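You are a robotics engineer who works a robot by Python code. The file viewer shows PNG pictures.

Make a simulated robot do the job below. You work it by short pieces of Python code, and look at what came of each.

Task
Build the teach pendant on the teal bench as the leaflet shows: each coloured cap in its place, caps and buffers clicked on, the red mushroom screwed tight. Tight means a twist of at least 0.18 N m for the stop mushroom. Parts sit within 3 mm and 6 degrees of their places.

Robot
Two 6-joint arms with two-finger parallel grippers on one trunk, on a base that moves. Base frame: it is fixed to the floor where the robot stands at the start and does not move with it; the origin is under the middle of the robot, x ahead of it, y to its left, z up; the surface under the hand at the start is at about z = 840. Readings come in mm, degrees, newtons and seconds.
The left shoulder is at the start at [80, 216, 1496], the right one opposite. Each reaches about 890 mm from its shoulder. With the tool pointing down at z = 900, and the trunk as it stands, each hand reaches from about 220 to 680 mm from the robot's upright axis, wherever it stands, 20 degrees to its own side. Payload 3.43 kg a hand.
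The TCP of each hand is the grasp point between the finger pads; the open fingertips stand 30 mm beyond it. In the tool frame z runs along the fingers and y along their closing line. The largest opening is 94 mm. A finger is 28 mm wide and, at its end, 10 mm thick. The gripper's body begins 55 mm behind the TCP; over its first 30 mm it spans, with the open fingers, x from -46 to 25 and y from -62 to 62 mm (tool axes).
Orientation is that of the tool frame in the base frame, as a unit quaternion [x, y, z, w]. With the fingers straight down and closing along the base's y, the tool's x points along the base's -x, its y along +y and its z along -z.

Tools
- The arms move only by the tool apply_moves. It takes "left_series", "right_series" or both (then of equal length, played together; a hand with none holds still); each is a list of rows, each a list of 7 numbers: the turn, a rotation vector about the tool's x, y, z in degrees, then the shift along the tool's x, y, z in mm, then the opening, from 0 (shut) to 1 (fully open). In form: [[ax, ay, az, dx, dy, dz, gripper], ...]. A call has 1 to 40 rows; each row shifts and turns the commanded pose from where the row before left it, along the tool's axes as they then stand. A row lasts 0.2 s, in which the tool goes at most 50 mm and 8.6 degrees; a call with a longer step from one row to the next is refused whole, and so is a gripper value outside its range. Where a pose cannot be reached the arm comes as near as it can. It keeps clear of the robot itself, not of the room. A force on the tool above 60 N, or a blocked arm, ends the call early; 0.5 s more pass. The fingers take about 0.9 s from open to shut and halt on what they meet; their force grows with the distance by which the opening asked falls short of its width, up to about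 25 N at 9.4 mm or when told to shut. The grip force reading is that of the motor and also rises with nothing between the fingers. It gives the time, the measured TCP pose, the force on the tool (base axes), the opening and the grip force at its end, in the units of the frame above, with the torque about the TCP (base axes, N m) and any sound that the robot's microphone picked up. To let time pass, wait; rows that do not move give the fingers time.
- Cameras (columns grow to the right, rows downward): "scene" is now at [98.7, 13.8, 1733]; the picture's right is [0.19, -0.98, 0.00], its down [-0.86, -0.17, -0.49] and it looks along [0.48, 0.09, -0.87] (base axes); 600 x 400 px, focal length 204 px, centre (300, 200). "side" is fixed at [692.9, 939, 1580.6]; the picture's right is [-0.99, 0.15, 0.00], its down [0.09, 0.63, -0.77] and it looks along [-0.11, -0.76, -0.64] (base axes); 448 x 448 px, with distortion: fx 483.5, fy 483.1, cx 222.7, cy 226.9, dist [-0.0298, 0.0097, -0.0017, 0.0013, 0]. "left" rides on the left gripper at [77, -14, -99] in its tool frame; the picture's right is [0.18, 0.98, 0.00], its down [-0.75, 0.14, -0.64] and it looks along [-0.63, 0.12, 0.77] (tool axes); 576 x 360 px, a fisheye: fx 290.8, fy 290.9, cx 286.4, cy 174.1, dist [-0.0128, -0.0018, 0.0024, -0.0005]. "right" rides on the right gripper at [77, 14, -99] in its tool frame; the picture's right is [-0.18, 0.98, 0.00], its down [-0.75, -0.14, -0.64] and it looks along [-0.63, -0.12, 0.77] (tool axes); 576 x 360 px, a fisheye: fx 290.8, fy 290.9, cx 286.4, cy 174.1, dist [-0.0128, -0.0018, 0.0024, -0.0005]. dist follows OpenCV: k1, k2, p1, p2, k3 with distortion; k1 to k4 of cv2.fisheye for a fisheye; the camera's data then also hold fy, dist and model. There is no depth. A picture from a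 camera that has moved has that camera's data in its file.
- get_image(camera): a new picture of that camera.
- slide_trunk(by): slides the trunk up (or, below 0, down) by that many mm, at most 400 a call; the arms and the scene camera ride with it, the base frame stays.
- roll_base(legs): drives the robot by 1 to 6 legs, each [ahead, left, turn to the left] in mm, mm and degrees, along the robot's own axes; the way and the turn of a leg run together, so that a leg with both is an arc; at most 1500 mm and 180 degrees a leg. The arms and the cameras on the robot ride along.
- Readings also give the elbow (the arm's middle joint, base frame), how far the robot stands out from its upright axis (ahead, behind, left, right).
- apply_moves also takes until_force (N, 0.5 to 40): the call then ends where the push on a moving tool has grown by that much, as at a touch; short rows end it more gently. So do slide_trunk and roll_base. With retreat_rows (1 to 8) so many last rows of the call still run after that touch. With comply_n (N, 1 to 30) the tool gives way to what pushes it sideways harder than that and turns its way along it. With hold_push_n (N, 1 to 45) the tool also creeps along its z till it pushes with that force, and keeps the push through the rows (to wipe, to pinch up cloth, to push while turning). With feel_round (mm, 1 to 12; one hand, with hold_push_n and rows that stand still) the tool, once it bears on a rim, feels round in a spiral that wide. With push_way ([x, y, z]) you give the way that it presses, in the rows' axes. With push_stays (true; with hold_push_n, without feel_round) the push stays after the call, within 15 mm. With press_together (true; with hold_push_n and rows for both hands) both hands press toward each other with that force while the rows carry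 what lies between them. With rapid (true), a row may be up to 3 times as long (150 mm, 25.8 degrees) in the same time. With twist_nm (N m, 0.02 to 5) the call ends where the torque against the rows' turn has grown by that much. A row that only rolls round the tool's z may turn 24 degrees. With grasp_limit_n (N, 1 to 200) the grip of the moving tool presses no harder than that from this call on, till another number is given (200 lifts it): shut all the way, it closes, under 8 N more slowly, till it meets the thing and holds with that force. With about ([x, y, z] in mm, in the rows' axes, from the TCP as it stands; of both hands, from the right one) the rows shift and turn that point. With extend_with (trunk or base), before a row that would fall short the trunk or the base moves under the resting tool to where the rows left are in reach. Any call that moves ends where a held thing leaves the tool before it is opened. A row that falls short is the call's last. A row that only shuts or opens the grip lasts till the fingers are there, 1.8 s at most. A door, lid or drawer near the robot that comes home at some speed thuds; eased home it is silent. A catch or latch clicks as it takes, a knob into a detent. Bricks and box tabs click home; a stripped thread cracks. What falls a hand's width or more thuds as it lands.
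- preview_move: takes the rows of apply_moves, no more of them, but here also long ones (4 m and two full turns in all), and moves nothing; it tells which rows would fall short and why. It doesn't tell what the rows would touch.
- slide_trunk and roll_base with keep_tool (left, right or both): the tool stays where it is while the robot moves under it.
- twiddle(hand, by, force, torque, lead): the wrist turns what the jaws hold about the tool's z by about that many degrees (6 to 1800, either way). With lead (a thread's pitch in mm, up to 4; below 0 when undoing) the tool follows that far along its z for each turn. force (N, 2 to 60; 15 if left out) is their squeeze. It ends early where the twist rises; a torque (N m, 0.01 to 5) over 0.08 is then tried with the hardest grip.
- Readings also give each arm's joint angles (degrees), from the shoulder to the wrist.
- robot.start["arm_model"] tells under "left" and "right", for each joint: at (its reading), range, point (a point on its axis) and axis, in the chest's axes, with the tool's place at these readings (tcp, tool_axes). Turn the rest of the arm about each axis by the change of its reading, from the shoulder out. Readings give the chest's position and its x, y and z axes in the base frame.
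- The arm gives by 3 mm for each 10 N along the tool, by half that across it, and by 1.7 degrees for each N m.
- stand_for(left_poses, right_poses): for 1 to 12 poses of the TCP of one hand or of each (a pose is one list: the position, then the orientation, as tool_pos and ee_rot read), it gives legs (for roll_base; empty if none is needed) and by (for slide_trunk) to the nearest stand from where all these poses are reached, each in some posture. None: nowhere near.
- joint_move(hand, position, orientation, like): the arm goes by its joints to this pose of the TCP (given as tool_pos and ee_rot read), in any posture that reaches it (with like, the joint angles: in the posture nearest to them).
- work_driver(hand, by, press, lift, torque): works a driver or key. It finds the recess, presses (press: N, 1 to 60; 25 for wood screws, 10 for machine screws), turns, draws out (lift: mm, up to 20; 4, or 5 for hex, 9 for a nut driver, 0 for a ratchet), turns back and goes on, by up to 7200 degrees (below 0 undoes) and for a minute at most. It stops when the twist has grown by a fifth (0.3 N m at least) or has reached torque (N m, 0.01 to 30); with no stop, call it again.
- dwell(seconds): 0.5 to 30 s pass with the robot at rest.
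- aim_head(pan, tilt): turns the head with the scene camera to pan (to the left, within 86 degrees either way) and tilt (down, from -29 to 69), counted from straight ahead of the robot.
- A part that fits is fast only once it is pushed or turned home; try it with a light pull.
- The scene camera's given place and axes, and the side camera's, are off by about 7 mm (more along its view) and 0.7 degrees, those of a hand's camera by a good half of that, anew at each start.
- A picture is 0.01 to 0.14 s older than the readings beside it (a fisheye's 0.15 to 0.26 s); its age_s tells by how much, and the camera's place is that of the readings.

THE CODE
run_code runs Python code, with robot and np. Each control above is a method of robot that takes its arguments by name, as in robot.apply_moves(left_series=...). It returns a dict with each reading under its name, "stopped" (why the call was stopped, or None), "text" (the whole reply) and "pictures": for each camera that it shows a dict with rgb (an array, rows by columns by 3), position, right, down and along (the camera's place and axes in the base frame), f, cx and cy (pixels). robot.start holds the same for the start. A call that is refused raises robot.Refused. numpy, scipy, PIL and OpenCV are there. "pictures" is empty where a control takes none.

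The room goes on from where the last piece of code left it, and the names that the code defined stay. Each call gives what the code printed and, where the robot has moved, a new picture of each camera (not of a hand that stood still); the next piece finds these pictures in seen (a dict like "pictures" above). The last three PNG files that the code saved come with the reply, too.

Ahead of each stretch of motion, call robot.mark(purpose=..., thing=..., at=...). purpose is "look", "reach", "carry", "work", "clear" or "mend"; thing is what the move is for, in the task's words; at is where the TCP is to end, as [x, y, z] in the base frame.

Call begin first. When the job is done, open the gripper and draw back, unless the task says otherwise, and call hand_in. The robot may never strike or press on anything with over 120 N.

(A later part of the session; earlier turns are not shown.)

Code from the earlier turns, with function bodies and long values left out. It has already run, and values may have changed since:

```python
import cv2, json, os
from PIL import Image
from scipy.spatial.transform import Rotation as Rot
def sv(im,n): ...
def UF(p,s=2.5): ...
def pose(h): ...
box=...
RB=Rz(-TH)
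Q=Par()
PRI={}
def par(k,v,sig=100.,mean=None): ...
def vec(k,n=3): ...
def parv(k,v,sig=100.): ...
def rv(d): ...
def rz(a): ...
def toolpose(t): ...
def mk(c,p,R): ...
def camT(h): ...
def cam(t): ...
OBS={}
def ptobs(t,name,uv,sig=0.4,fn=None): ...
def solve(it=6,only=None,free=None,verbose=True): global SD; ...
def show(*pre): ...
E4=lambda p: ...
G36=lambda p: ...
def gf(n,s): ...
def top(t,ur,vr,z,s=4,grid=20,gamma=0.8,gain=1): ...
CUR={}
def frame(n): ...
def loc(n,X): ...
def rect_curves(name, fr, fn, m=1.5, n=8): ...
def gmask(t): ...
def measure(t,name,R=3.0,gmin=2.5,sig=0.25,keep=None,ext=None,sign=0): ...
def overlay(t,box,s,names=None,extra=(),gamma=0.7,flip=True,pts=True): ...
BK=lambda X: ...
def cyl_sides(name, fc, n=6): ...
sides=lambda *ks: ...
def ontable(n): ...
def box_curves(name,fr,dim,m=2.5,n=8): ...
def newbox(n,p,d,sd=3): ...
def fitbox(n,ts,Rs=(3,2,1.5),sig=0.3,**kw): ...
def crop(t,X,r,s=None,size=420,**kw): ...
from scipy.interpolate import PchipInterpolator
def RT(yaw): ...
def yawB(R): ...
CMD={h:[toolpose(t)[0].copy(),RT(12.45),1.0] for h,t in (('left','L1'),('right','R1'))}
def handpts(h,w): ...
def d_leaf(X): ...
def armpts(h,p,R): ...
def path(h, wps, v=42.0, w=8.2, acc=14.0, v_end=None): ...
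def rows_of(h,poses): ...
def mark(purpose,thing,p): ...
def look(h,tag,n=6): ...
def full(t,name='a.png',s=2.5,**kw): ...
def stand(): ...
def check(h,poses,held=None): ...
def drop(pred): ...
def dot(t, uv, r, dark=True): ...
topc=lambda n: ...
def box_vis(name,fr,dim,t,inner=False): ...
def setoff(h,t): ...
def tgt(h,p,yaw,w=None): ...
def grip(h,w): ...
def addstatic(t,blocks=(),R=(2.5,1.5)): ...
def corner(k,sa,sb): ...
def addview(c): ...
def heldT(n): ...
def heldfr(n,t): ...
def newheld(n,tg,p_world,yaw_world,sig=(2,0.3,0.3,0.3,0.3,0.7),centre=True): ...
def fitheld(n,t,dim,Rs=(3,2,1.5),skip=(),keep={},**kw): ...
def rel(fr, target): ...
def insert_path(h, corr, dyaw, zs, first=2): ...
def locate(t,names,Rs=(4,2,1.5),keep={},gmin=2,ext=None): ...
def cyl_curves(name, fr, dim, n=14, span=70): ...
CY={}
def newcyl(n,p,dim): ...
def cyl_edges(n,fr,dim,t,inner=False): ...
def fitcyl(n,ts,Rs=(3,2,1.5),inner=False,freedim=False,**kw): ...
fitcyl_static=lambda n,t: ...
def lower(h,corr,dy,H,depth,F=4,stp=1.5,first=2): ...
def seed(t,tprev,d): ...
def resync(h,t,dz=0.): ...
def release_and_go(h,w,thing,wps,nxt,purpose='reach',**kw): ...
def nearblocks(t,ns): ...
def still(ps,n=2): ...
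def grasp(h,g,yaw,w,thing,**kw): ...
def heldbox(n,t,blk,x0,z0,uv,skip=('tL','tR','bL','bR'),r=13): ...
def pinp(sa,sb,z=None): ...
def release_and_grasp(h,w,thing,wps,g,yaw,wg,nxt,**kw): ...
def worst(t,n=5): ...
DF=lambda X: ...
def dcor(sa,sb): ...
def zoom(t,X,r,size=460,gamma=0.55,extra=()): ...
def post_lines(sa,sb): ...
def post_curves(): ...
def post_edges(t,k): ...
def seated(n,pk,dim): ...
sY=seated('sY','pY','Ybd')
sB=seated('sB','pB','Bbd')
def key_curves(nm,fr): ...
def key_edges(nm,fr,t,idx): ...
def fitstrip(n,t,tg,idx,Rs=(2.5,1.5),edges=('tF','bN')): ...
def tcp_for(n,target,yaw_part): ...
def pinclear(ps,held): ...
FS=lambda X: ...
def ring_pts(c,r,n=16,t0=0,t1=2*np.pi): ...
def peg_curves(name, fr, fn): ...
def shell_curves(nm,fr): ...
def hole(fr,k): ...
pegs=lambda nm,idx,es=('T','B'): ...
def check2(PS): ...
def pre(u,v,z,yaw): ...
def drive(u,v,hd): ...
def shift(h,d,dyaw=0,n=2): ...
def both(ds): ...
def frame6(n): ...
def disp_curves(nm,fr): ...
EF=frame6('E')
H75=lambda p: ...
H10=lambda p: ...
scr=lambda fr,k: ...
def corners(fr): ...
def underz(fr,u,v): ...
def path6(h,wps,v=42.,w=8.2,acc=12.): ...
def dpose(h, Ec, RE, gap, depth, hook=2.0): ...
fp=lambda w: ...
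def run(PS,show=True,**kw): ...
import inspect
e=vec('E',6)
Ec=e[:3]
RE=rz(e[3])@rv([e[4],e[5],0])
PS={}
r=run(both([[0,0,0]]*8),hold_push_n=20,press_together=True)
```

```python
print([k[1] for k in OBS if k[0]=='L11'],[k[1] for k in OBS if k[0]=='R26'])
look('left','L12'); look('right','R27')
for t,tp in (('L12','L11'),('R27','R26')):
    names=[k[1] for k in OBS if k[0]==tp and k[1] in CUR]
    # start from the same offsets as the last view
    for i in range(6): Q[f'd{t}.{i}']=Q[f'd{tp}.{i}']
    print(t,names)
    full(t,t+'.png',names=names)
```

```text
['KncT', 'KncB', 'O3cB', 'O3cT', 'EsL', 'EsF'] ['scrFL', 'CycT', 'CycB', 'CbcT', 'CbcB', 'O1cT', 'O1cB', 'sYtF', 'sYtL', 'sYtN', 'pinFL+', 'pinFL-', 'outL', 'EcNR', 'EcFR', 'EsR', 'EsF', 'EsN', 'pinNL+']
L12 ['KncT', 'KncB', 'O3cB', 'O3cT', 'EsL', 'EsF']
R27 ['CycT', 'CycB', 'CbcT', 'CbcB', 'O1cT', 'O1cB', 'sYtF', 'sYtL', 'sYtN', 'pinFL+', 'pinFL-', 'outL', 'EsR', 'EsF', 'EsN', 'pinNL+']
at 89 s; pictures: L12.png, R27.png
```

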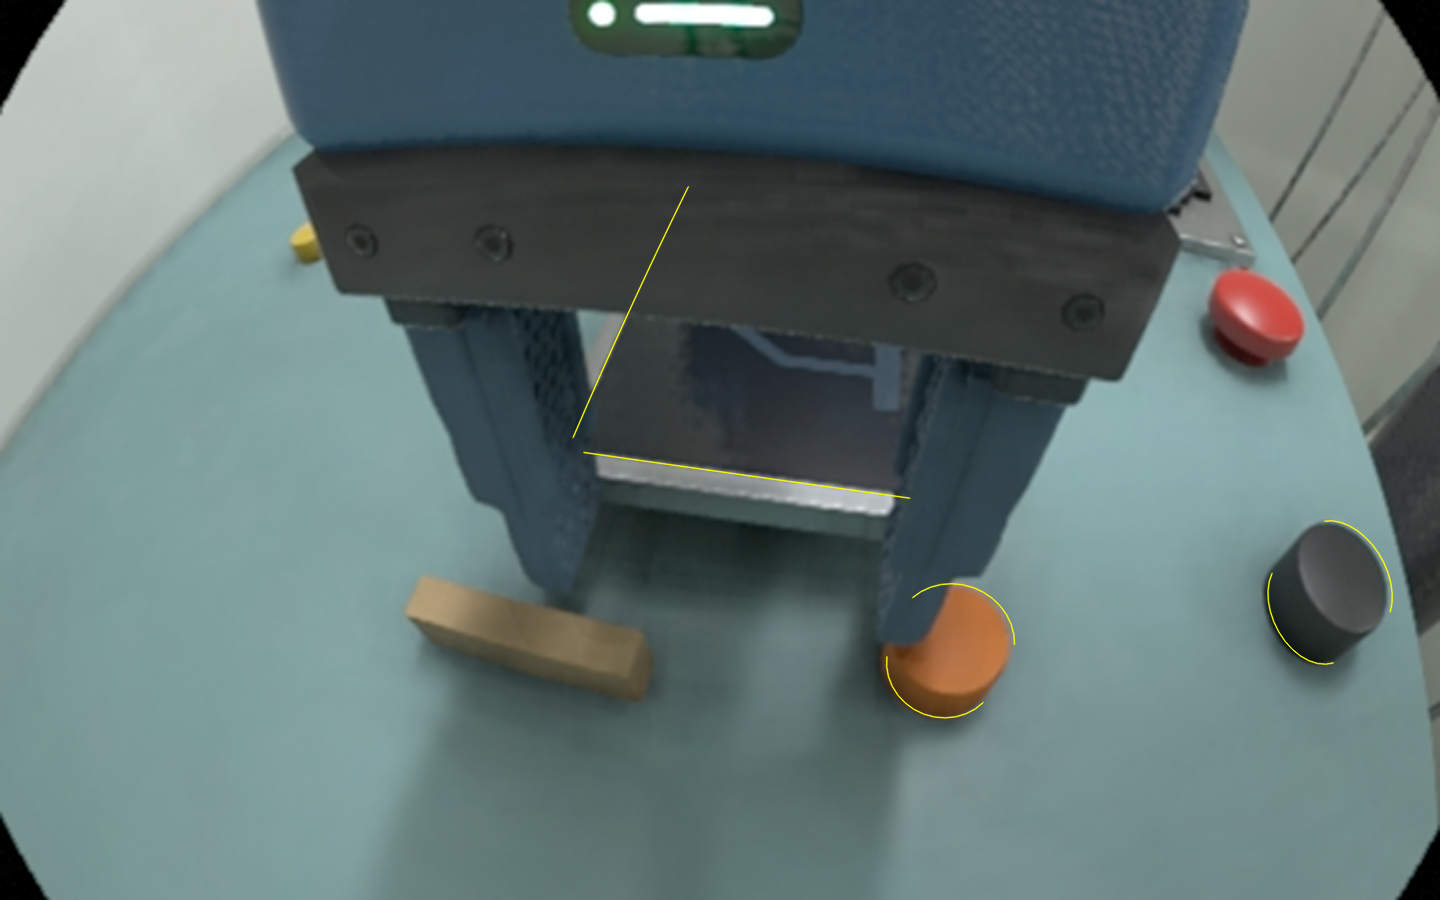

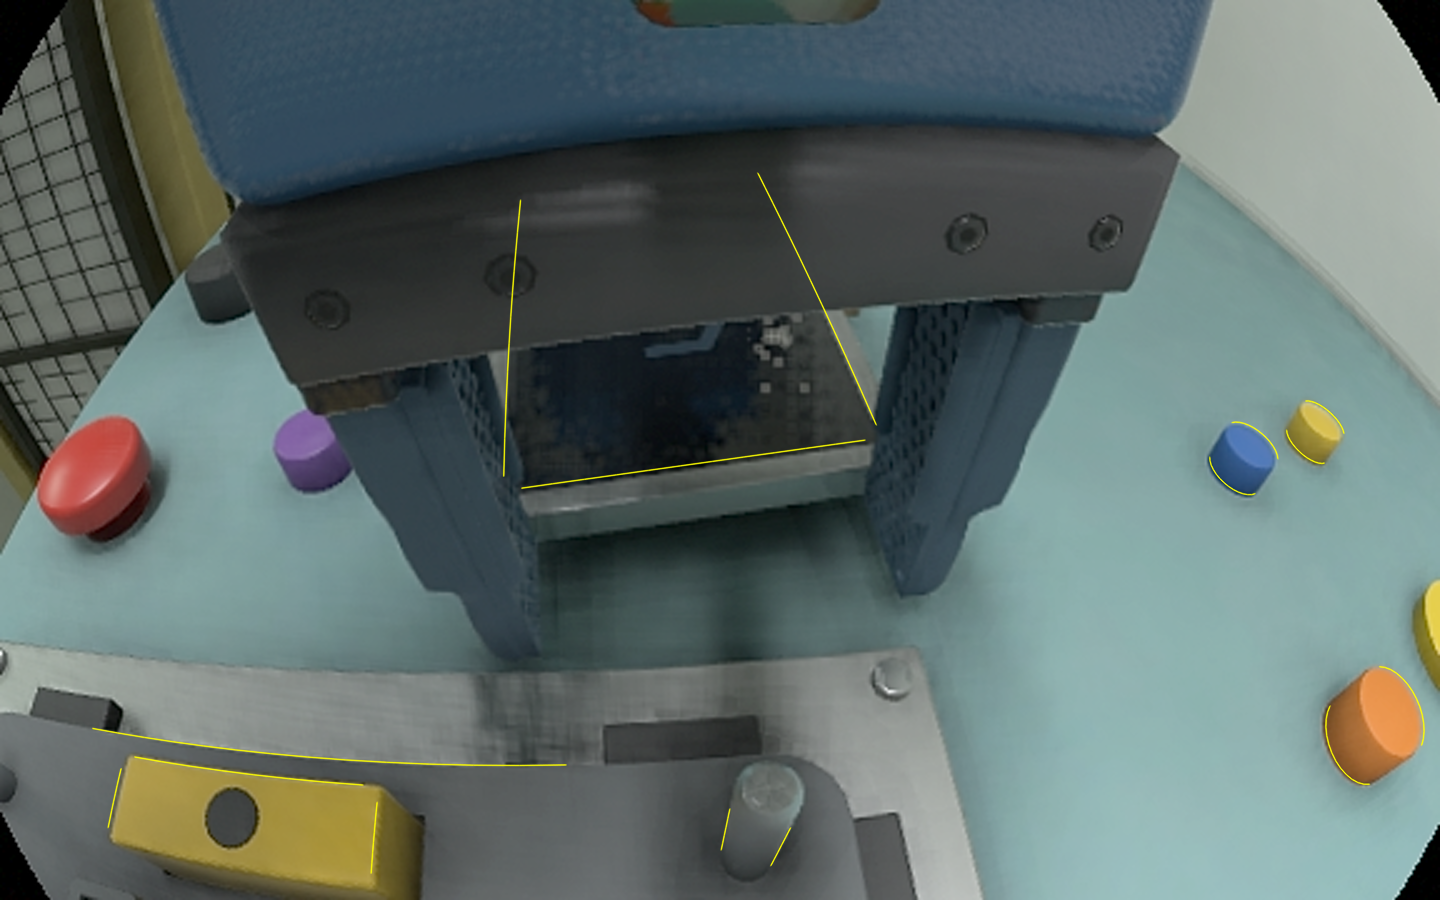

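```python
show('Dd'); show('Dsc')
locate('L12',['KncT','KncB','O3cB'],Rs=(3,2,1.5))
locate('R27',['CycT','CycB','CbcT','CbcB','O1cT','O1cB','sYtF','sYtL','sYtN','pinFL+','pinFL-','outL'],Rs=(3,2,1.5))
parv('E2',list(vec('E',6)),[1.5,1.5,1,0.7,0.7,0.7]); E2=frame6('E2'); disp_curves('E2',E2)
for R_ in (3,2,1.5):
    for t,ns in (('L12',['E2sL','E2sF','E2tL']),('R27',['E2sR','E2sF','E2sN','E2tR'])):
        for n in ns: measure(t,n,R_)
    solve(5,only=lambda k:k[0] in('L12','R27'),free=lambda p:p.startswith(('E2.','dL12.','dR27.')),verbose=False)
show('E2'); worst('L12'); worst('R27')
e=vec('E2',6); Ec=e[:3]; RE=rz(e[3])@rv([e[4],e[5],0])
for h,t in (('left','L12'),('right','R27')):
    p,R=toolpose(t); print(h,p.round(1),vec('d'+t,6).round(2))
    for y in (-1,1):
        for x in (-14,):
            tip=p+R@np.array([x,y*(CMD[h][2]*47+5),30]); print('   tip in disp frame',(RE.T@(tip-Ec)).round(1))
    print('  z axis in disp',np.degrees(RE.T@R[:,2]).round(2))
    full(t,t+'.png',names=[k[1] for k in OBS if k[0]==t and k[1] in CUR])
```

```text
Dd.0=47.04(0.19) Dd.1=72.27(0.18) Dd.2=10.45(0.21)
Dsc.0=41.80(0.05) Dsc.1=66.72(0.08)
E2.0=579.26(0.12) E2.1=308.50(0.35) E2.2=855.46(0.15) E2.3=4.46(0.15) E2.4=3.22(0.33) E2.5=-3.53(0.22)
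[(0.68, 'E2tL'), (0.67, 'E2sL'), (0.26, 'O3cB'), (0.23, 'KncT'), (0.13, 'KncB')]
[(0.57, 'E2tR'), (0.48, 'pinFL-'), (0.34, 'outL'), (0.27, 'sYtF'), (0.27, 'O1cT')]
left [569.  393.2 894.6] [-0.81 -0.48  1.41  0.    0.02 -0.05]
   tip in disp frame [-38.1  73.1   4.2]
   tip in disp frame [35.9 73.2  4.8]
  z axis in disp [  0.48  -0.21 -57.29]
right [584.2 219.6 880.8] [-0.83 -1.17  0.71  0.03 -0.04  0.01]
   tip in disp frame [ 40.6 -73.1   0.5]
   tip in disp frame [-41.4 -73.1   0.6]
  z axis in disp [ -0.06   0.81 -57.29]
at 89 s; pictures: L12.png, R27.png
```

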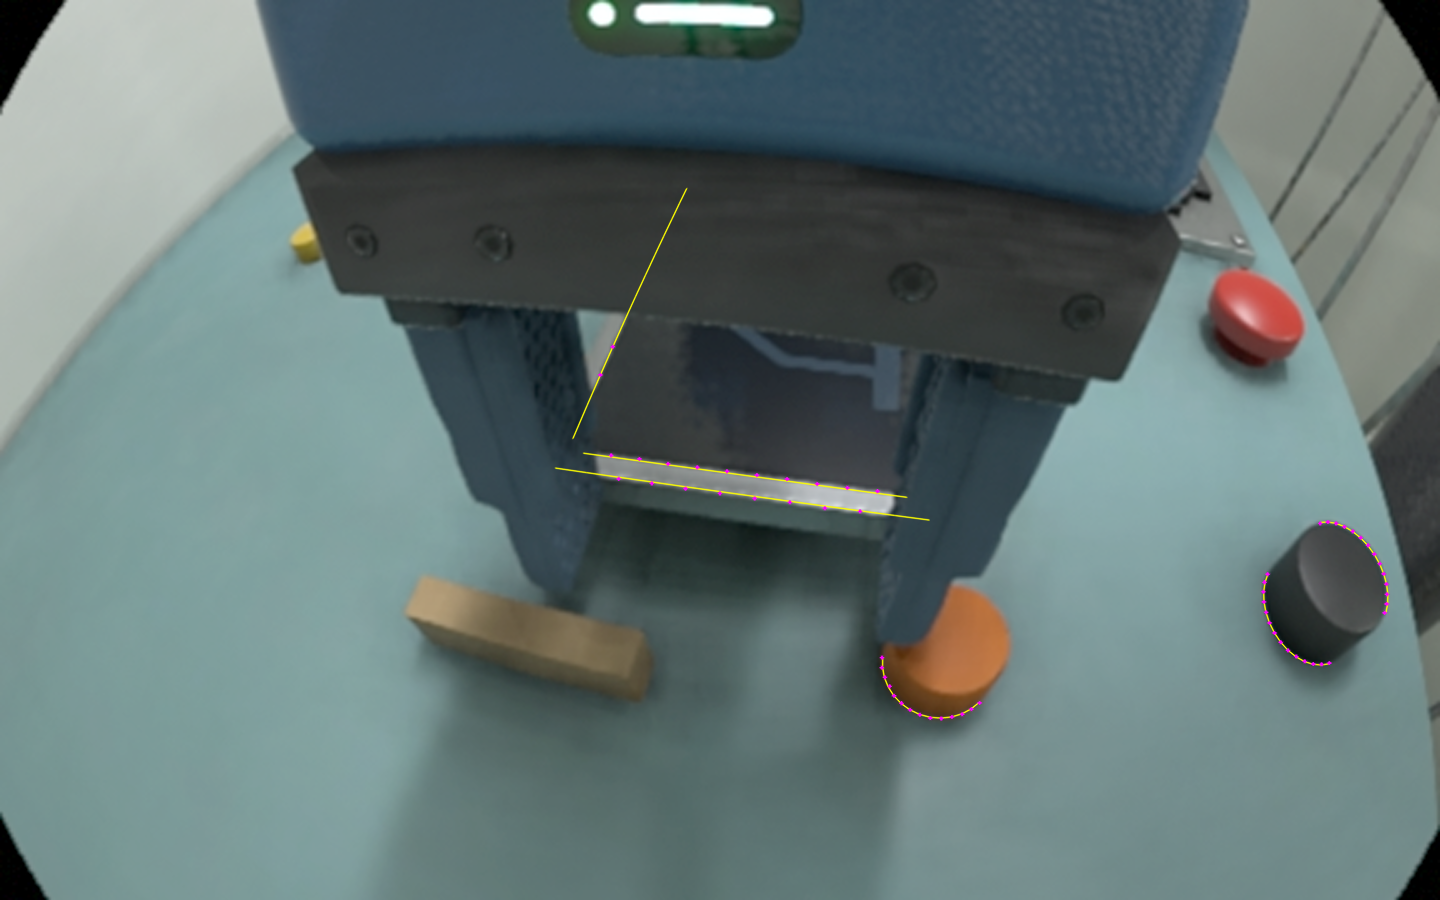

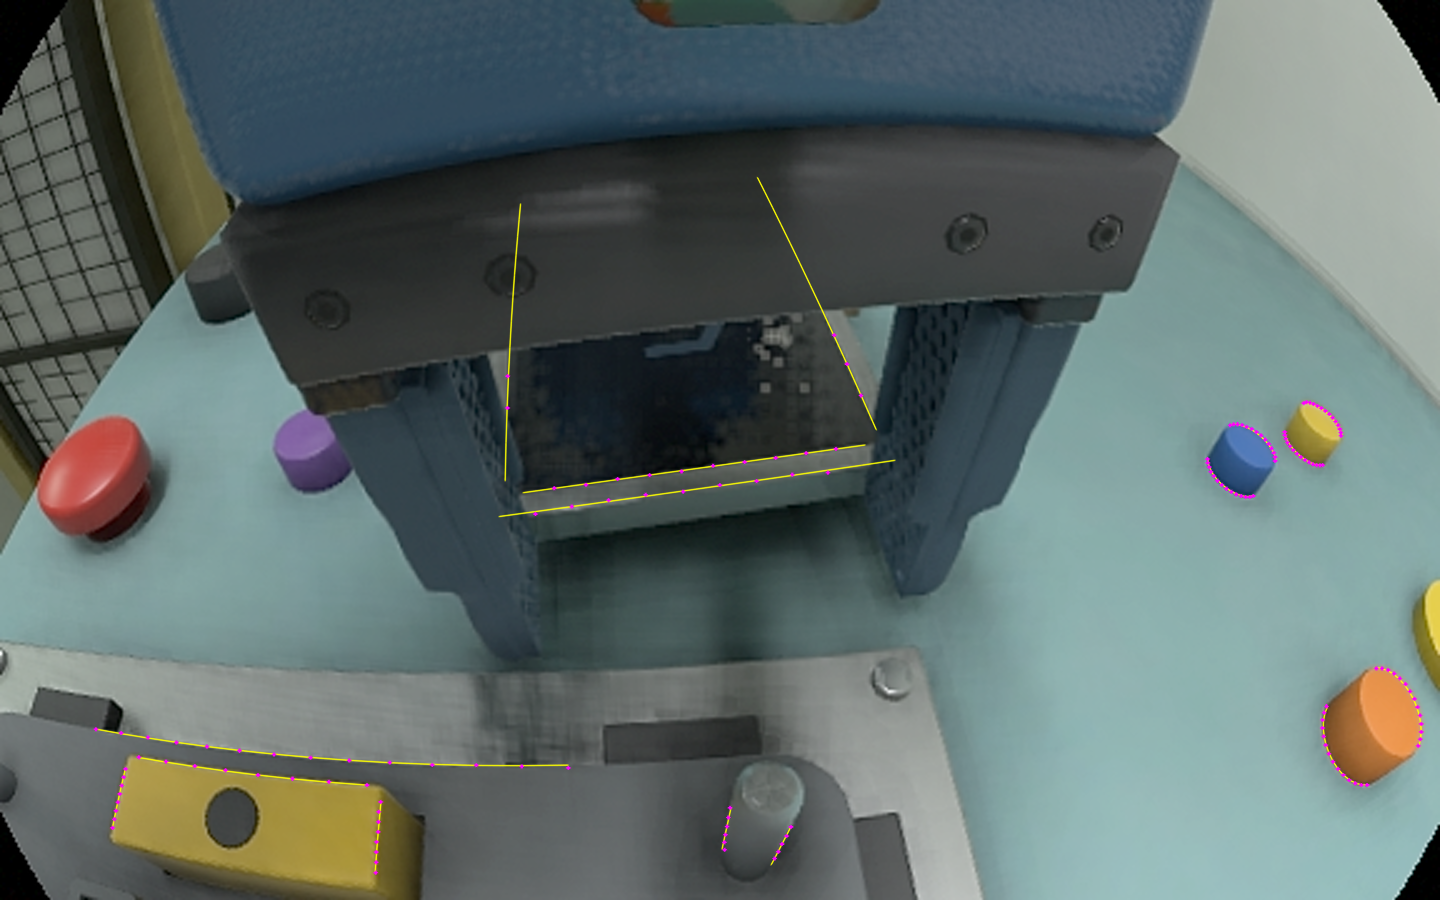

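```python
def rigid(Ec,RE,TP,wps,v=8.,acc=2.,w=1.0):
    # wps: (centre, R) of the display; TP: true hand positions now
    K=[np.r_[Ec,0,0,0]]+[np.r_[c,np.degrees(Rot.from_matrix(R@RE.T).as_rotvec())] for c,R in wps]; K=np.array(K); wt=v/w
    dist=lambda A:np.maximum(np.linalg.norm(np.diff(A[:,:3],axis=0),axis=1),np.linalg.norm(np.diff(A[:,3:6],axis=0),axis=1)*wt)
    s=np.r_[0,np.cumsum(np.maximum(dist(K),1e-3))]; F=PchipInterpolator(s,K)(np.linspace(0,s[-1],2001)); S=np.r_[0,np.cumsum(dist(F)+1e-9)]; n=1
    while True:
        stp=np.minimum(v,acc*np.minimum(np.arange(1,n+1),np.arange(n,0,-1)))
        if stp.sum()>=S[-1]: break
        n+=1
    ss=np.cumsum(stp)*S[-1]/stp.sum(); G_=np.stack([np.interp(ss,S,F[:,j]) for j in range(6)],-1); PS={}
    for h in ('left','right'):
        PS[h]=[(CMD[h][0]+(g[:3]+rv(g[3:])@(TP[h]-Ec)-TP[h]),rv(g[3:])@CMD[h][1],CMD[h][2]) for g in G_]
    return PS,G_
TP={'left':toolpose('L12')[0],'right':toolpose('R27')[0]}
RL=rz(Q['B.3'])
half=rv(0.3*np.degrees(Rot.from_matrix(RL@RE.T).as_rotvec()))@RE
PS,G_=rigid(Ec,RE,TP,[(Ec+[0,0,10],half),(np.array([562,303,880.]),RL)],v=6,acc=1.5,w=1.0)
print(len(G_)); print(G_.round(1))
PS={h:still(v) for h,v in PS.items()}
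print(check2(PS),[check(h,PS[h]) for h in PS])
```

```text
10
[[ 5.793e+02  3.085e+02  8.568e+02 -1.000e-01  1.000e-01 -2.000e-01]
 [ 5.793e+02  3.085e+02  8.595e+02 -4.000e-01  4.000e-01 -5.000e-01]
 [ 5.793e+02  3.085e+02  8.631e+02 -7.000e-01  7.000e-01 -1.000e+00]
 [ 5.791e+02  3.084e+02  8.672e+02 -1.200e+00  1.200e+00 -1.600e+00]
 [ 5.774e+02  3.079e+02  8.708e+02 -1.700e+00  1.700e+00 -2.200e+00]
 [ 5.741e+02  3.069e+02  8.742e+02 -2.200e+00  2.200e+00 -2.900e+00]
 [ 5.696e+02  3.054e+02  8.770e+02 -2.700e+00  2.700e+00 -3.500e+00]
 [ 5.659e+02  3.042e+02  8.787e+02 -3.000e+00  3.100e+00 -4.000e+00]
 [ 5.633e+02  3.034e+02  8.796e+02 -3.300e+00  3.300e+00 -4.300e+00]
 [ 5.620e+02  3.030e+02  8.800e+02 -3.400e+00  3.400e+00 -4.400e+00]]
84 [{'leaf': 295, 'wallR': 804, 'wallF': 350, 'other': 85, 'tipz': 861, 'arm': 63}, {'leaf': 152, 'wallR': 454, 'wallF': 340, 'other': 76, 'tipz': 847, 'arm': 52}]
at 89 s; pictures: none, as the robot has not moved
```

```python
np.set_printoptions(suppress=True)
mark('carry','display',PS['right'][-1][0])
r=run(PS,hold_push_n=20,press_together=True)
print([l for l in r['text'].split('\n') if 'sound' in l or 'heard' in l])
```

```text
stopped: None | t 91.3
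left uvz [563.4 389.6 913.4] yaw -90.17 zax [ 0.56 -0.13] F [-1.9 20.5 -0.1] T [ 0.57 -0.03 -0.28] w 64.2 gf 0.1 q [12.8, -11.1, 0.0, 113.2, 0.3, -101.6, -100.3]
right uvz [562.9 215.7 910.1] yaw 89.74 zax [-0.02  0.73] F [  1.7 -19.7  -1.5] T [-0.51  0.03  0.01] w 72.4 gf 0.1 q [-47.8, 11.5, 0.0, 87.1, 0.5, -98.1, -44.4]
{'left_mean force': [-4.76, 19.86, -0.59], 'right_mean force': [4.9, -19.86, -1.29]}
[]
at 91 s; pictures: scene, right, left, side
```

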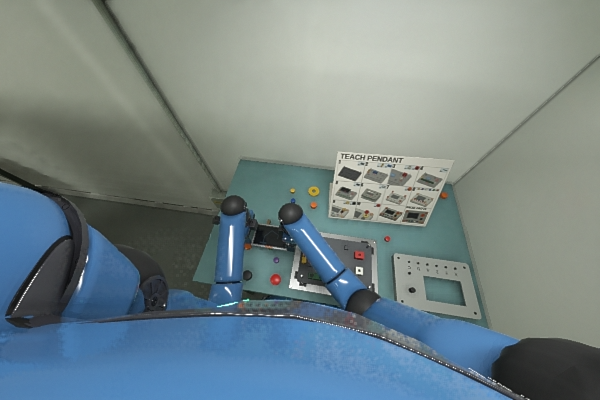

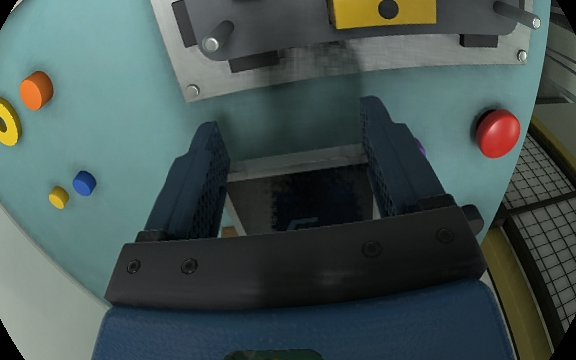

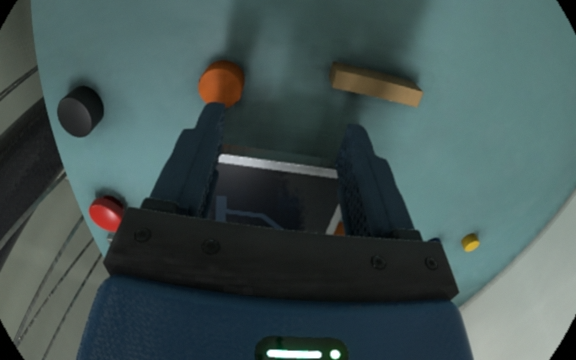

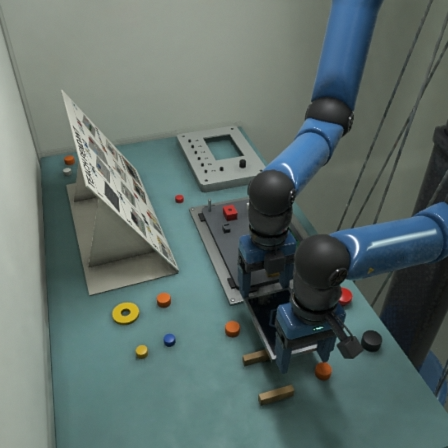

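```python
print(dp, BK(dp))
TP={h:RB@pose(h)[0] for h in ('left','right')}
Ec2=np.array([(TP['left'][0]+TP['right'][0])/2+0.3,(TP['left'][1]+TP['right'][1])/2,879.3])
tg_=BK(dp)
PS,G_=rigid(Ec2,RL,TP,[(np.array([533,287,885.]),RL),(np.array([521,255,886.5]),RL),(np.array([521,150,886.5]),RL),(np.array([tg_[0],tg_[1],883.5]),RL)],v=8.5,acc=1.7)
n=len(G_); print(n)
PS['left']=[(p,rz(-0.2*min(1,(i+1)/5))@R,g) for i,(p,R,g) in enumerate(PS['left'])]
PS={h:still(v) for h,v in PS.items()}
print(check2(PS),[check(h,PS[h]) for h in PS])
box=np.array([[a,b,0] for a in np.linspace(-48,48,25) for b in (-73,73)]+[[a,b,0] for b in np.linspace(-73,73,37) for a in (-48,48)])
print('pins/display',pinclear([(g[:3],RL,0) for g in G_],box),'pins/fingers',[pinclear(PS[h],handpts(h,94*CMD[h][2])) for h in PS])
print(G_[::4,:3].round(1))
```

```text
Traceback (most recent call last):
  File "code80", line 2, in <module>
    print(dp, BK(dp))
          ^^
NameError: name 'dp' is not defined
at 91 s; pictures: none, as the robot has not moved
```

```python
show('dp'); 
TP={h:RB@pose(h)[0] for h in ('left','right')}
Ec2=np.array([(TP['left'][0]+TP['right'][0])/2+0.3,(TP['left'][1]+TP['right'][1])/2,879.3])
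tg_=BK([*vec('dp',2),0]); print(tg_)
PS,G_=rigid(Ec2,RL,TP,[(np.array([533,287,885.]),RL),(np.array([521,255,886.5]),RL),(np.array([521,150,886.5]),RL),(np.array([tg_[0],tg_[1],883.5]),RL)],v=8.5,acc=1.7)
n=len(G_); print(n)
PS['left']=[(p,rz(-0.2*min(1,(i+1)/5))@R,g) for i,(p,R,g) in enumerate(PS['left'])]
PS={h:still(v) for h,v in PS.items()}
print(check2(PS),[check(h,PS[h]) for h in PS])
box=np.array([[a,b,0] for a in np.linspace(-48,48,25) for b in (-73,73)]+[[a,b,0] for b in np.linspace(-73,73,37) for a in (-48,48)])
print('pins/display',pinclear([(g[:3],RL,0) for g in G_],box),'pins/fingers',[pinclear(PS[h],handpts(h,94*CMD[h][2])) for h in PS])
print(G_[::4,:3].round(1))
```

```text
dp.0=19.30(0.90) dp.1=29.93(0.06) dp.2=49.05(0.07) dp.3=74.21(0.08)
[525.71054989  67.60979104 859.42726313]
35
84 [{'leaf': 157, 'wallR': 621, 'wallF': 362, 'other': -73, 'tipz': 883, 'arm': 57}, {'leaf': 144, 'wallR': 366, 'wallF': 362, 'other': 85, 'tipz': 880, 'arm': 38}]
pins/display 8.5 pins/fingers [np.float64(14.5), np.float64(13.9)]
[[561.9 302.3 879.6]
 [540.8 293.8 883.7]
 [522.9 266.7 886.3]
 [521.  233.7 886.5]
 [521.  200.4 886.5]
 [521.  167.2 886.5]
 [521.3 133.9 886.3]
 [523.1 100.7 885.2]
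 [525.3  72.6 883.8]]
at 91 s; pictures: none, as the robot has not moved
```

```python
mark('carry','display',PS['right'][-1][0])
r=run(PS,hold_push_n=20,press_together=True)
print([l for l in r['text'].split('\n') if 'sound' in l or 'heard' in l])
```

```text
stopped: None | t 98.9
left uvz [522.2 156.8 916.1] yaw -89.93 zax [ 0.07 -0.09] F [ 1.4 19.7 -0.4] T [0.58 0.01 0.05] w 64.0 gf 0.1 q [-34.5, -8.1, 0.0, 111.0, 0.1, -102.8, -52.9]
right uvz [523.8 -16.7 915.1] yaw 90.16 zax [0.24 0.96] F [ -0.2 -18.9  -1.1] T [-0.52 -0.02  0.24] w 72.7 gf 1.0 q [-17.5, -13.2, 0.0, 115.2, 0.8, -101.8, -74.9]
{'left_mean force': [-1.93, 19.7, -0.63], 'right_mean force': [1.48, -19.85, -0.79]}
[]
at 99 s; pictures: scene, right, left, side
```

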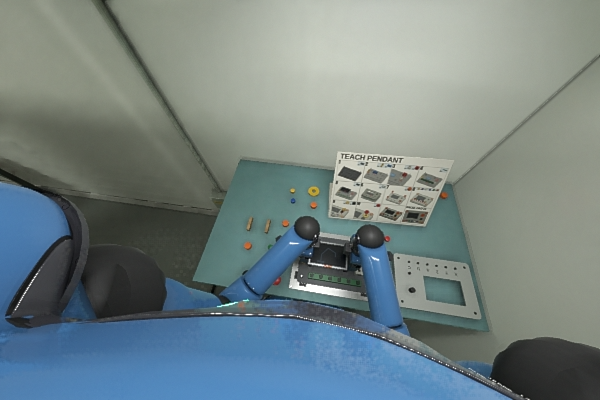

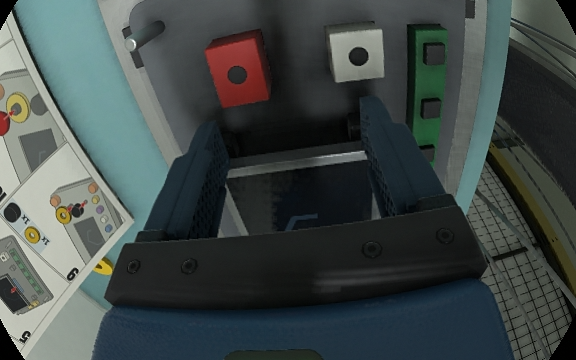

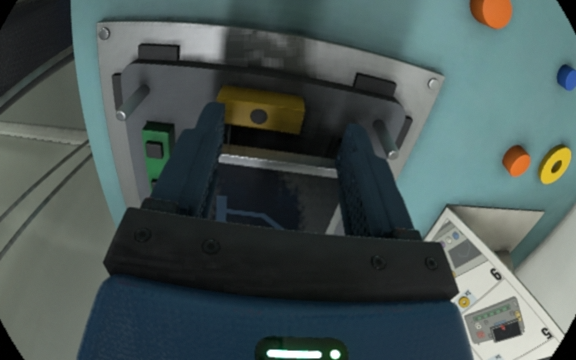

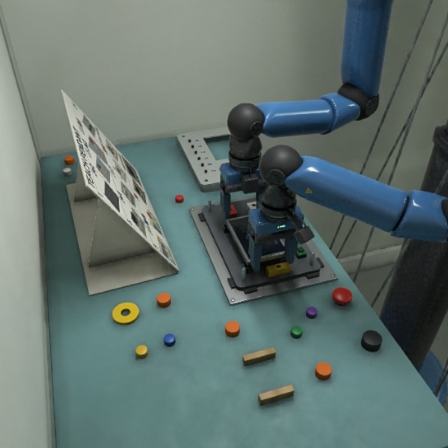

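```python
look('left','L13'); look('right','R28')
print(sorted(set(k[1] for k in OBS if k[0].startswith(('L','R')) and not k[1].startswith(('h','E')))) )
print([n for n in CUR if n.startswith(('s','out','jig','pl','blk'))])
```

```text
['BbbN', 'Bbdot', 'BbtF', 'BbtL', 'BbtN', 'BbtR', 'BbvNL', 'BbvNR', 'CbcB', 'CbcS+', 'CbcS-', 'CbcT', 'CgcB', 'CgcS+', 'CgcS-', 'CgcT', 'CpcB', 'CpcS+', 'CpcS-', 'CpcT', 'CrcB', 'CrcS+', 'CrcT', 'CwcB', 'CwcI', 'CwcS+', 'CwcS-', 'CwcT', 'CycB', 'CycS+', 'CycS-', 'CycT', 'DbL', 'DbN', 'DbR', 'DcFL', 'DcFR', 'DcNL', 'DcNR', 'DsF', 'DsL', 'DsN', 'DsR', 'FbN', 'FbR', 'FhFR', 'FhNL', 'FhNR', 'FkB', 'FkT', 'FoL', 'FoN', 'FoR', 'Fp0B', 'Fp0S+', 'Fp0S-', 'Fp0T', 'Fp1B', 'Fp1S+', 'Fp1S-', 'Fp1T', 'Fp2B', 'Fp2S+', 'Fp2S-', 'Fp2T', 'Fp3B', 'Fp3S+', 'Fp3S-', 'Fp3T', 'Fp4B', 'Fp4S+', 'Fp4S-', 'Fp4T', 'Fp5B', 'Fp5S+', 'Fp5S-', 'Fp5T', 'FsB', 'FsS+', 'FsS-', 'FsT', 'FwF', 'FwL', 'FwN', 'FwR', 'KncB', 'KncS+', 'KncS-', 'KncT', 'O1cB', 'O1cS+', 'O1cS-', 'O1cT', 'O2cB', 'O2cS+', 'O2cS-', 'O2cT', 'O3cB', 'O3cT', 'O4cB', 'O4cI', 'O4cS-', 'O4cT', 'RbbL', 'RbbN', 'RbbR', 'Rbdot', 'RbtF', 'RbtL', 'RbtR', 'RbvFL', 'RbvFR', 'RbvNR', 'RgcB', 'RgcT', 'SbbL', 'SbbN', 'SbbR', 'Sbk0F', 'Sbk1F', 'Sbk1R', 'Sbk2F', 'Sbk2R', 'Sbk3F', 'Sbk3R', 'Sbk4F', 'Sbk4L', 'Sbk4R', 'Sbk5L', 'Sbq0L', 'Sbq0N', 'Sbq1L', 'Sbq1N', 'Sbq2L', 'Sbq2N', 'Sbq3L', 'Sbq3N', 'Sbq4L', 'Sbq4N', 'Sbq4R', 'Sbq5N', 'Sbq5R', 'SbtF', 'SbtL', 'SbtR', 'SbvFR', 'SbvNL', 'SbvNR', 'WbbF', 'WbbL', 'WbbN', 'WbbR', 'Wbdot', 'WbtF', 'WbtL', 'WbtN', 'WbtR', 'WbvFL', 'WbvNL', 'WbvNR', 'YbbL', 'YbbN', 'Ybdot', 'YbtF', 'YbtR', 'YbvNR', 'jigF', 'jigL', 'jigR', 'lfBL', 'lfTL', 'outF', 'outL', 'outR', 'pBF', 'pBL', 'pBN', 'pBR', 'pBfF', 'pBfR', 'pRF', 'pRL', 'pRN', 'pRR', 'pSF', 'pSL', 'pSN', 'pSR', 'pWF', 'pWL', 'pWN',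 'pWR', 'pYF', 'pYL', 'pYN', 'pYR', 'pinFL', 'pinFL+', 'pinFL-', 'pinFR', 'pinFR+', 'pinFR-', 'pinNL+', 'pinNL-', 'pinNR+', 'pinNR-', 'pinNRtop', 'poFLbeA', 'poFLbeB', 'poFLliA', 'poFLliB', 'poFLseA', 'poFLseB', 'poFLsiA', 'poFLsiB', 'poFRbeA', 'poFRbeB', 'poFRliA', 'poFRliB', 'poFRseA', 'poFRseB', 'poFRsiA', 'poFRsiB', 'poNLbeB', 'poNLboA', 'poNLboB', 'poNLliB', 'poNLloA', 'poNLloB', 'poNLseB', 'poNLsiB', 'poNRbeB', 'poNRboA', 'poNRboB', 'poNRliB', 'poNRloA', 'poNRloB', 'poNRseB', 'poNRsiB', 'sBdot', 'sBtF', 'sBtL', 'sBtN', 'sBtR', 'sWtF', 'sWtL', 'sWtN', 'sWtR', 'sYdot', 'sYtF', 'sYtL', 'sYtN', 'sYtR', 'same', 'scrFL', 'scrFR']
['outF', 'outN', 'outL', 'outR', 'jigF', 'jigN', 'jigL', 'jigR', 'sYtF', 'sYtN', 'sYtL', 'sYtR', 'sYbF', 'sYbN', 'sYbL', 'sYbR', 'sYvFL', 'sYvFR', 'sYvNL', 'sYvNR', 'sBtF', 'sBtN', 'sBtL', 'sBtR', 'sBbF', 'sBbN', 'sBbL', 'sBbR', 'sBvFL', 'sBvFR', 'sBvNL', 'sBvNR', 'sWtF', 'sWtN', 'sWtL', 'sWtR', 'sWbF', 'sWbN', 'sWbL', 'sWbR', 'sWvFL', 'sWvFR', 'sWvNL', 'sWvNR']
at 99 s; pictures: none, as the robot has not moved
```

```python
e=vec('E2',6); Ec=e[:3]; RE=rz(e[3])@rv([e[4],e[5],0])
def heldisp(t,t0):
    p0,R0=toolpose(t0); p,R=toolpose(t); c=p+R@R0.T@(Ec-p0); M=R@R0.T@RE
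    return c,M
for t,t0 in (('L13','L12'),('R28','R27')):
    c,M=heldisp(t,t0); print(t,c.round(2),np.degrees(Rot.from_matrix(M).as_rotvec()).round(2))
cL,ML=heldisp('L13','L12'); cR,MR=heldisp('R28','R27')
parv('E3',[*(cL+cR)/2,0,0,0],[2,2,1.5,1,1,1]); E3=frame6('E3'); disp_curves('E3',E3)
nL=['outL','outF','outN','jigL','jigF','jigN','sYtF','sYtL','sYtN','sYtR','pinFL+','pinFL-','pinNL+','pinNL-','O1cT','O1cB','O2cT','O2cB','RgcT','RgcB','CbcT','CbcB','E3sL','E3sF','E3tL']
nR=['outF','outN','jigF','jigN','sWtF','sWtL','sWtN','sWtR','pinFR+','pinFR-','E3sR','E3sF','E3sN','E3tR']+[n for n in CUR if n.startswith('poFR') or n.startswith('poNR')]
full('L13','L13.png',names=nL); full('R28','R28.png',names=nR)
```

```text
L13 [522.92  69.65 882.09] [ 0.06  0.43 -0.04]
R28 [523.85  70.8  885.  ] [ 0.14 -0.24  0.08]
at 99 s; pictures: L13.png, R28.png
```

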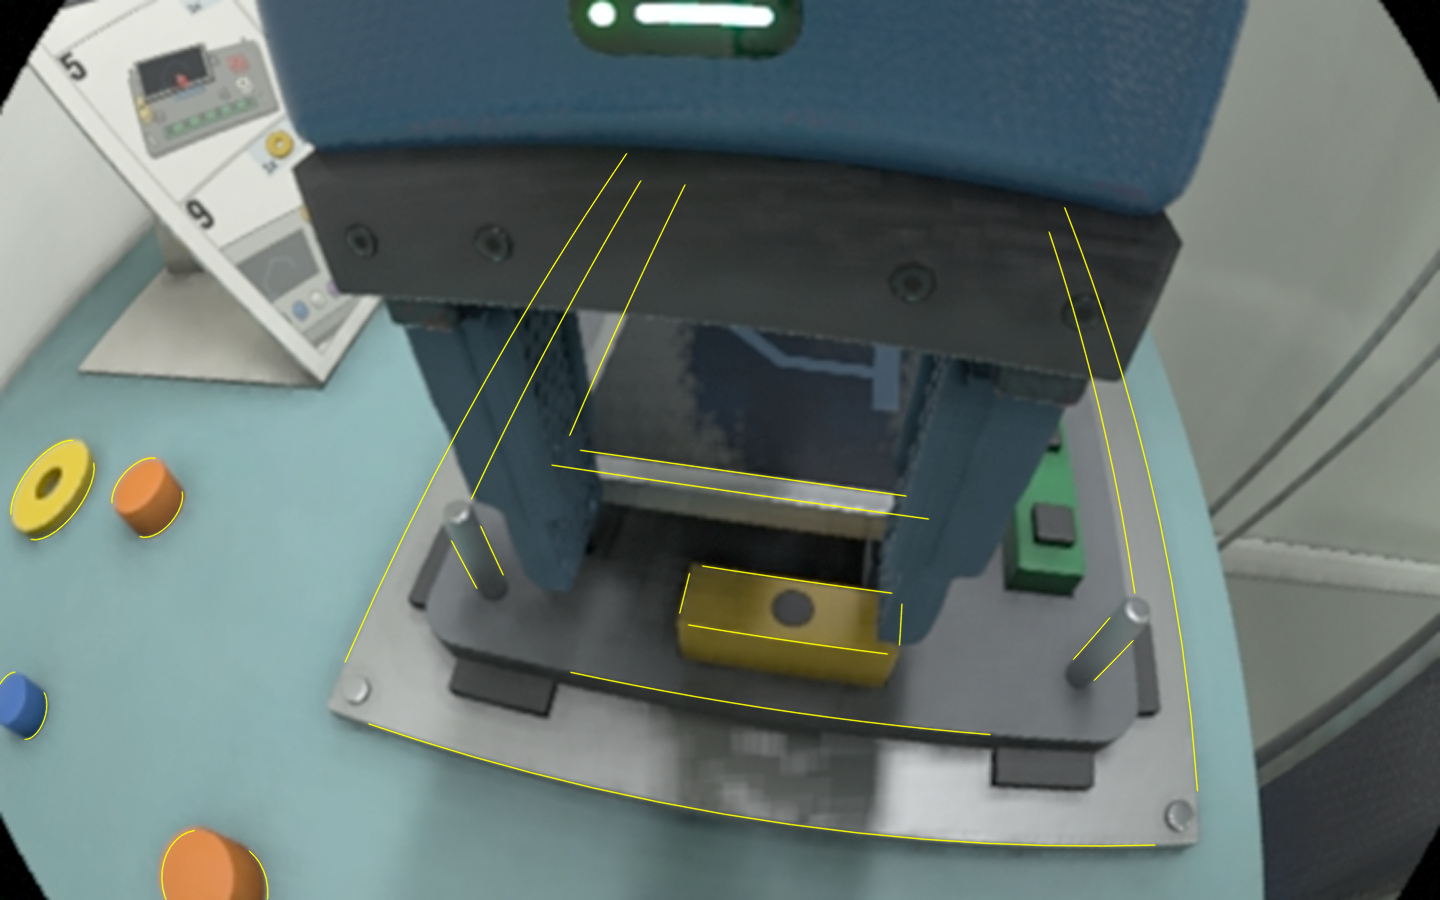

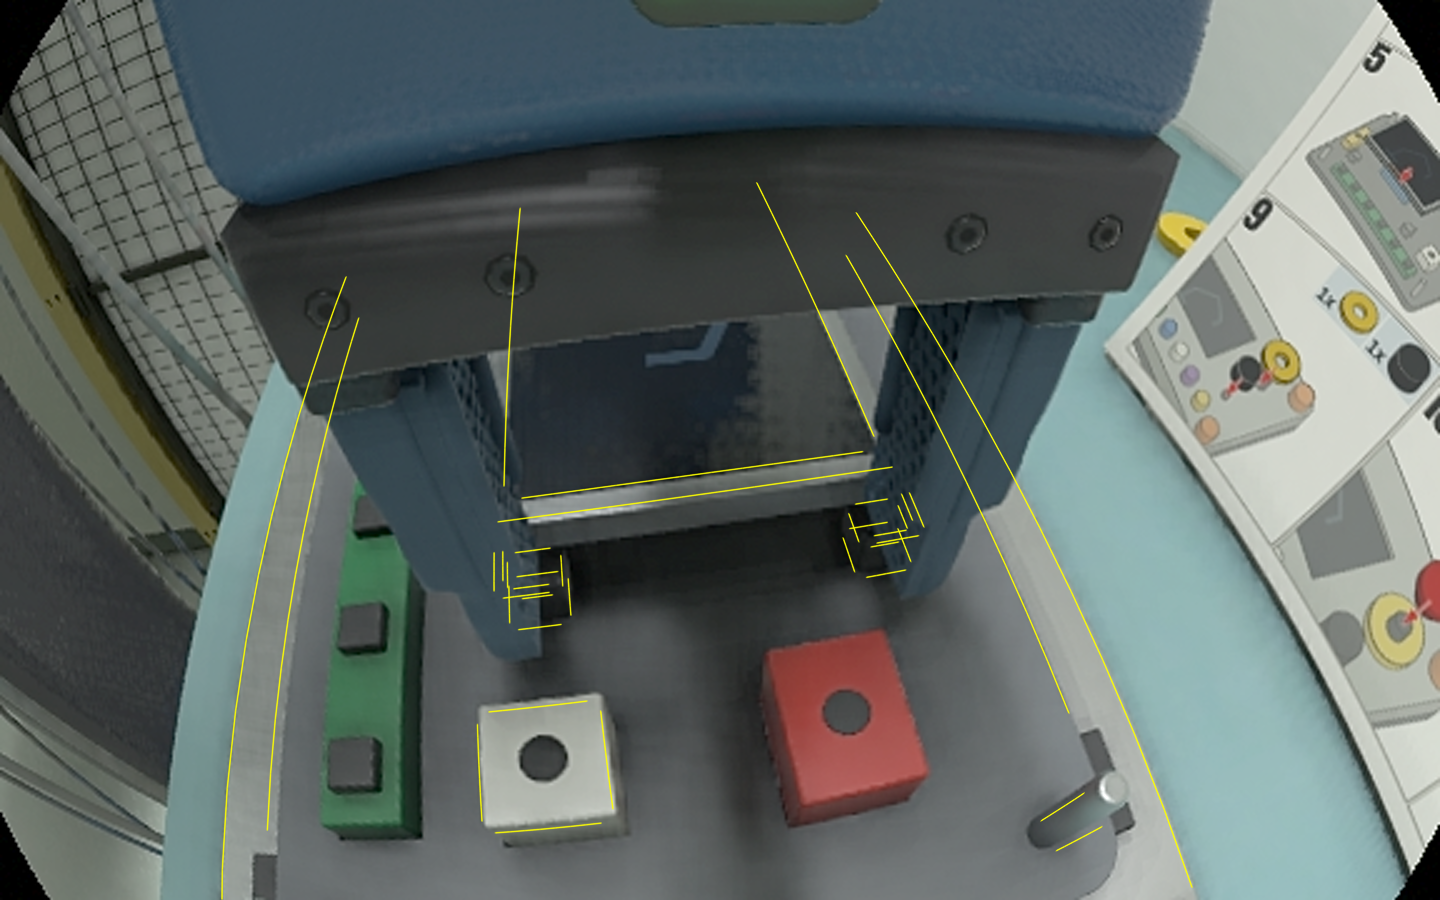

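```python
def notgrip(t,extra=None): return None
sL=['outL','jigL','sYtF','sYtL','pinFL+','pinFL-','pinNL+','pinNL-','O1cT','O1cB','RgcT','RgcB','CbcB']
sR=['outN','jigF','jigN','sWtF','sWtL','sWtN','sWtR','pinFR+','pinFR-']
# mask of the fingers and palm in these two pictures (from the overlay)
def polymask(pts,s=2.5):
    m=np.zeros((360,576),np.uint8); P=np.array([UF(x,y) for x,y in pts]); cv2.fillPoly(m,[P.round().astype(np.int32)],1); return m>0
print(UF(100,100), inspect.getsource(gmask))
for R_ in (3,2,1.5):
    for t,ns in (('L13',sL+['E3sL','E3sF','E3tL']),('R28',sR+['E3sR','E3sF','E3sN','E3tR'])):
        for n in ns: measure(t,n,R_)
    solve(5,only=lambda k:k[0] in('L13','R28'),free=lambda p:p.startswith(('E3.','dL13.','dR28.')),verbose=False)
show('E3'); worst('L13'); worst('R28'); print(vec('dL13',6).round(2),vec('dR28',6).round(2))
for t,t0 in (('L13','L12'),('R28','R27')):
    c,M=heldisp(t,t0); print(t,c.round(2),np.degrees(Rot.from_matrix(M).as_rotvec()).round(2))
    full(t,t+'.png',names=[k[1] for k in OBS if k[0]==t and k[1] in CUR])
```

```text
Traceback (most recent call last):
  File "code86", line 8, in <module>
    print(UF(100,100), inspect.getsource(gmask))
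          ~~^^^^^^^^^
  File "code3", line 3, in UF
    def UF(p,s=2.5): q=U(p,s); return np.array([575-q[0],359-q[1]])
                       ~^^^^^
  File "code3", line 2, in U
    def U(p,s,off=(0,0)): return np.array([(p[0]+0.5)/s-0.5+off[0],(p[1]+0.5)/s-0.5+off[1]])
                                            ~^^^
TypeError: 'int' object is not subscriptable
at 99 s; pictures: none, as the robot has not moved
```

```python
for R_ in (3,2,1.5):
    for t,ns in (('L13',sL+['E3sL','E3sF','E3tL']),('R28',sR+['E3sR','E3sF','E3sN','E3tR'])):
        for n in ns: measure(t,n,R_)
    solve(5,only=lambda k:k[0] in('L13','R28'),free=lambda p:p.startswith(('E3.','dL13.','dR28.')),verbose=False)
show('E3'); worst('L13'); worst('R28'); print(vec('dL13',6).round(2),vec('dR28',6).round(2))
for t,t0 in (('L13','L12'),('R28','R27')):
    c,M=heldisp(t,t0); print(t,c.round(2),np.degrees(Rot.from_matrix(M).as_rotvec()).round(2))
    full(t,t+'.png',names=[k[1] for k in OBS if k[0]==t and k[1] in CUR])
```

```text
E3.0=522.97(0.10) E3.1=69.94(0.37) E3.2=882.03(0.12) E3.3=0.10(0.13) E3.4=0.44(0.34) E3.5=0.47(0.24)
[(0.79, 'E3tL'), (0.58, 'sYtL'), (0.56, 'E3sL'), (0.54, 'pinFL-'), (0.34, 'pinNL+')]
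[(0.91, 'pinFR+'), (0.86, 'outN'), (0.72, 'pinFR-'), (0.6, 'E3tR'), (0.4, 'E3sR')]
[-0.12  0.19  0.39  0.01 -0.05  0.06] [-0.78 -0.87 -0.48 -0.03 -0.18  0.13]
L13 [522.93  69.85 882.46] [0.07 0.38 0.03]
R28 [522.98  69.91 884.48] [ 0.11 -0.42  0.21]
at 99 s; pictures: L13.png, R28.png
```

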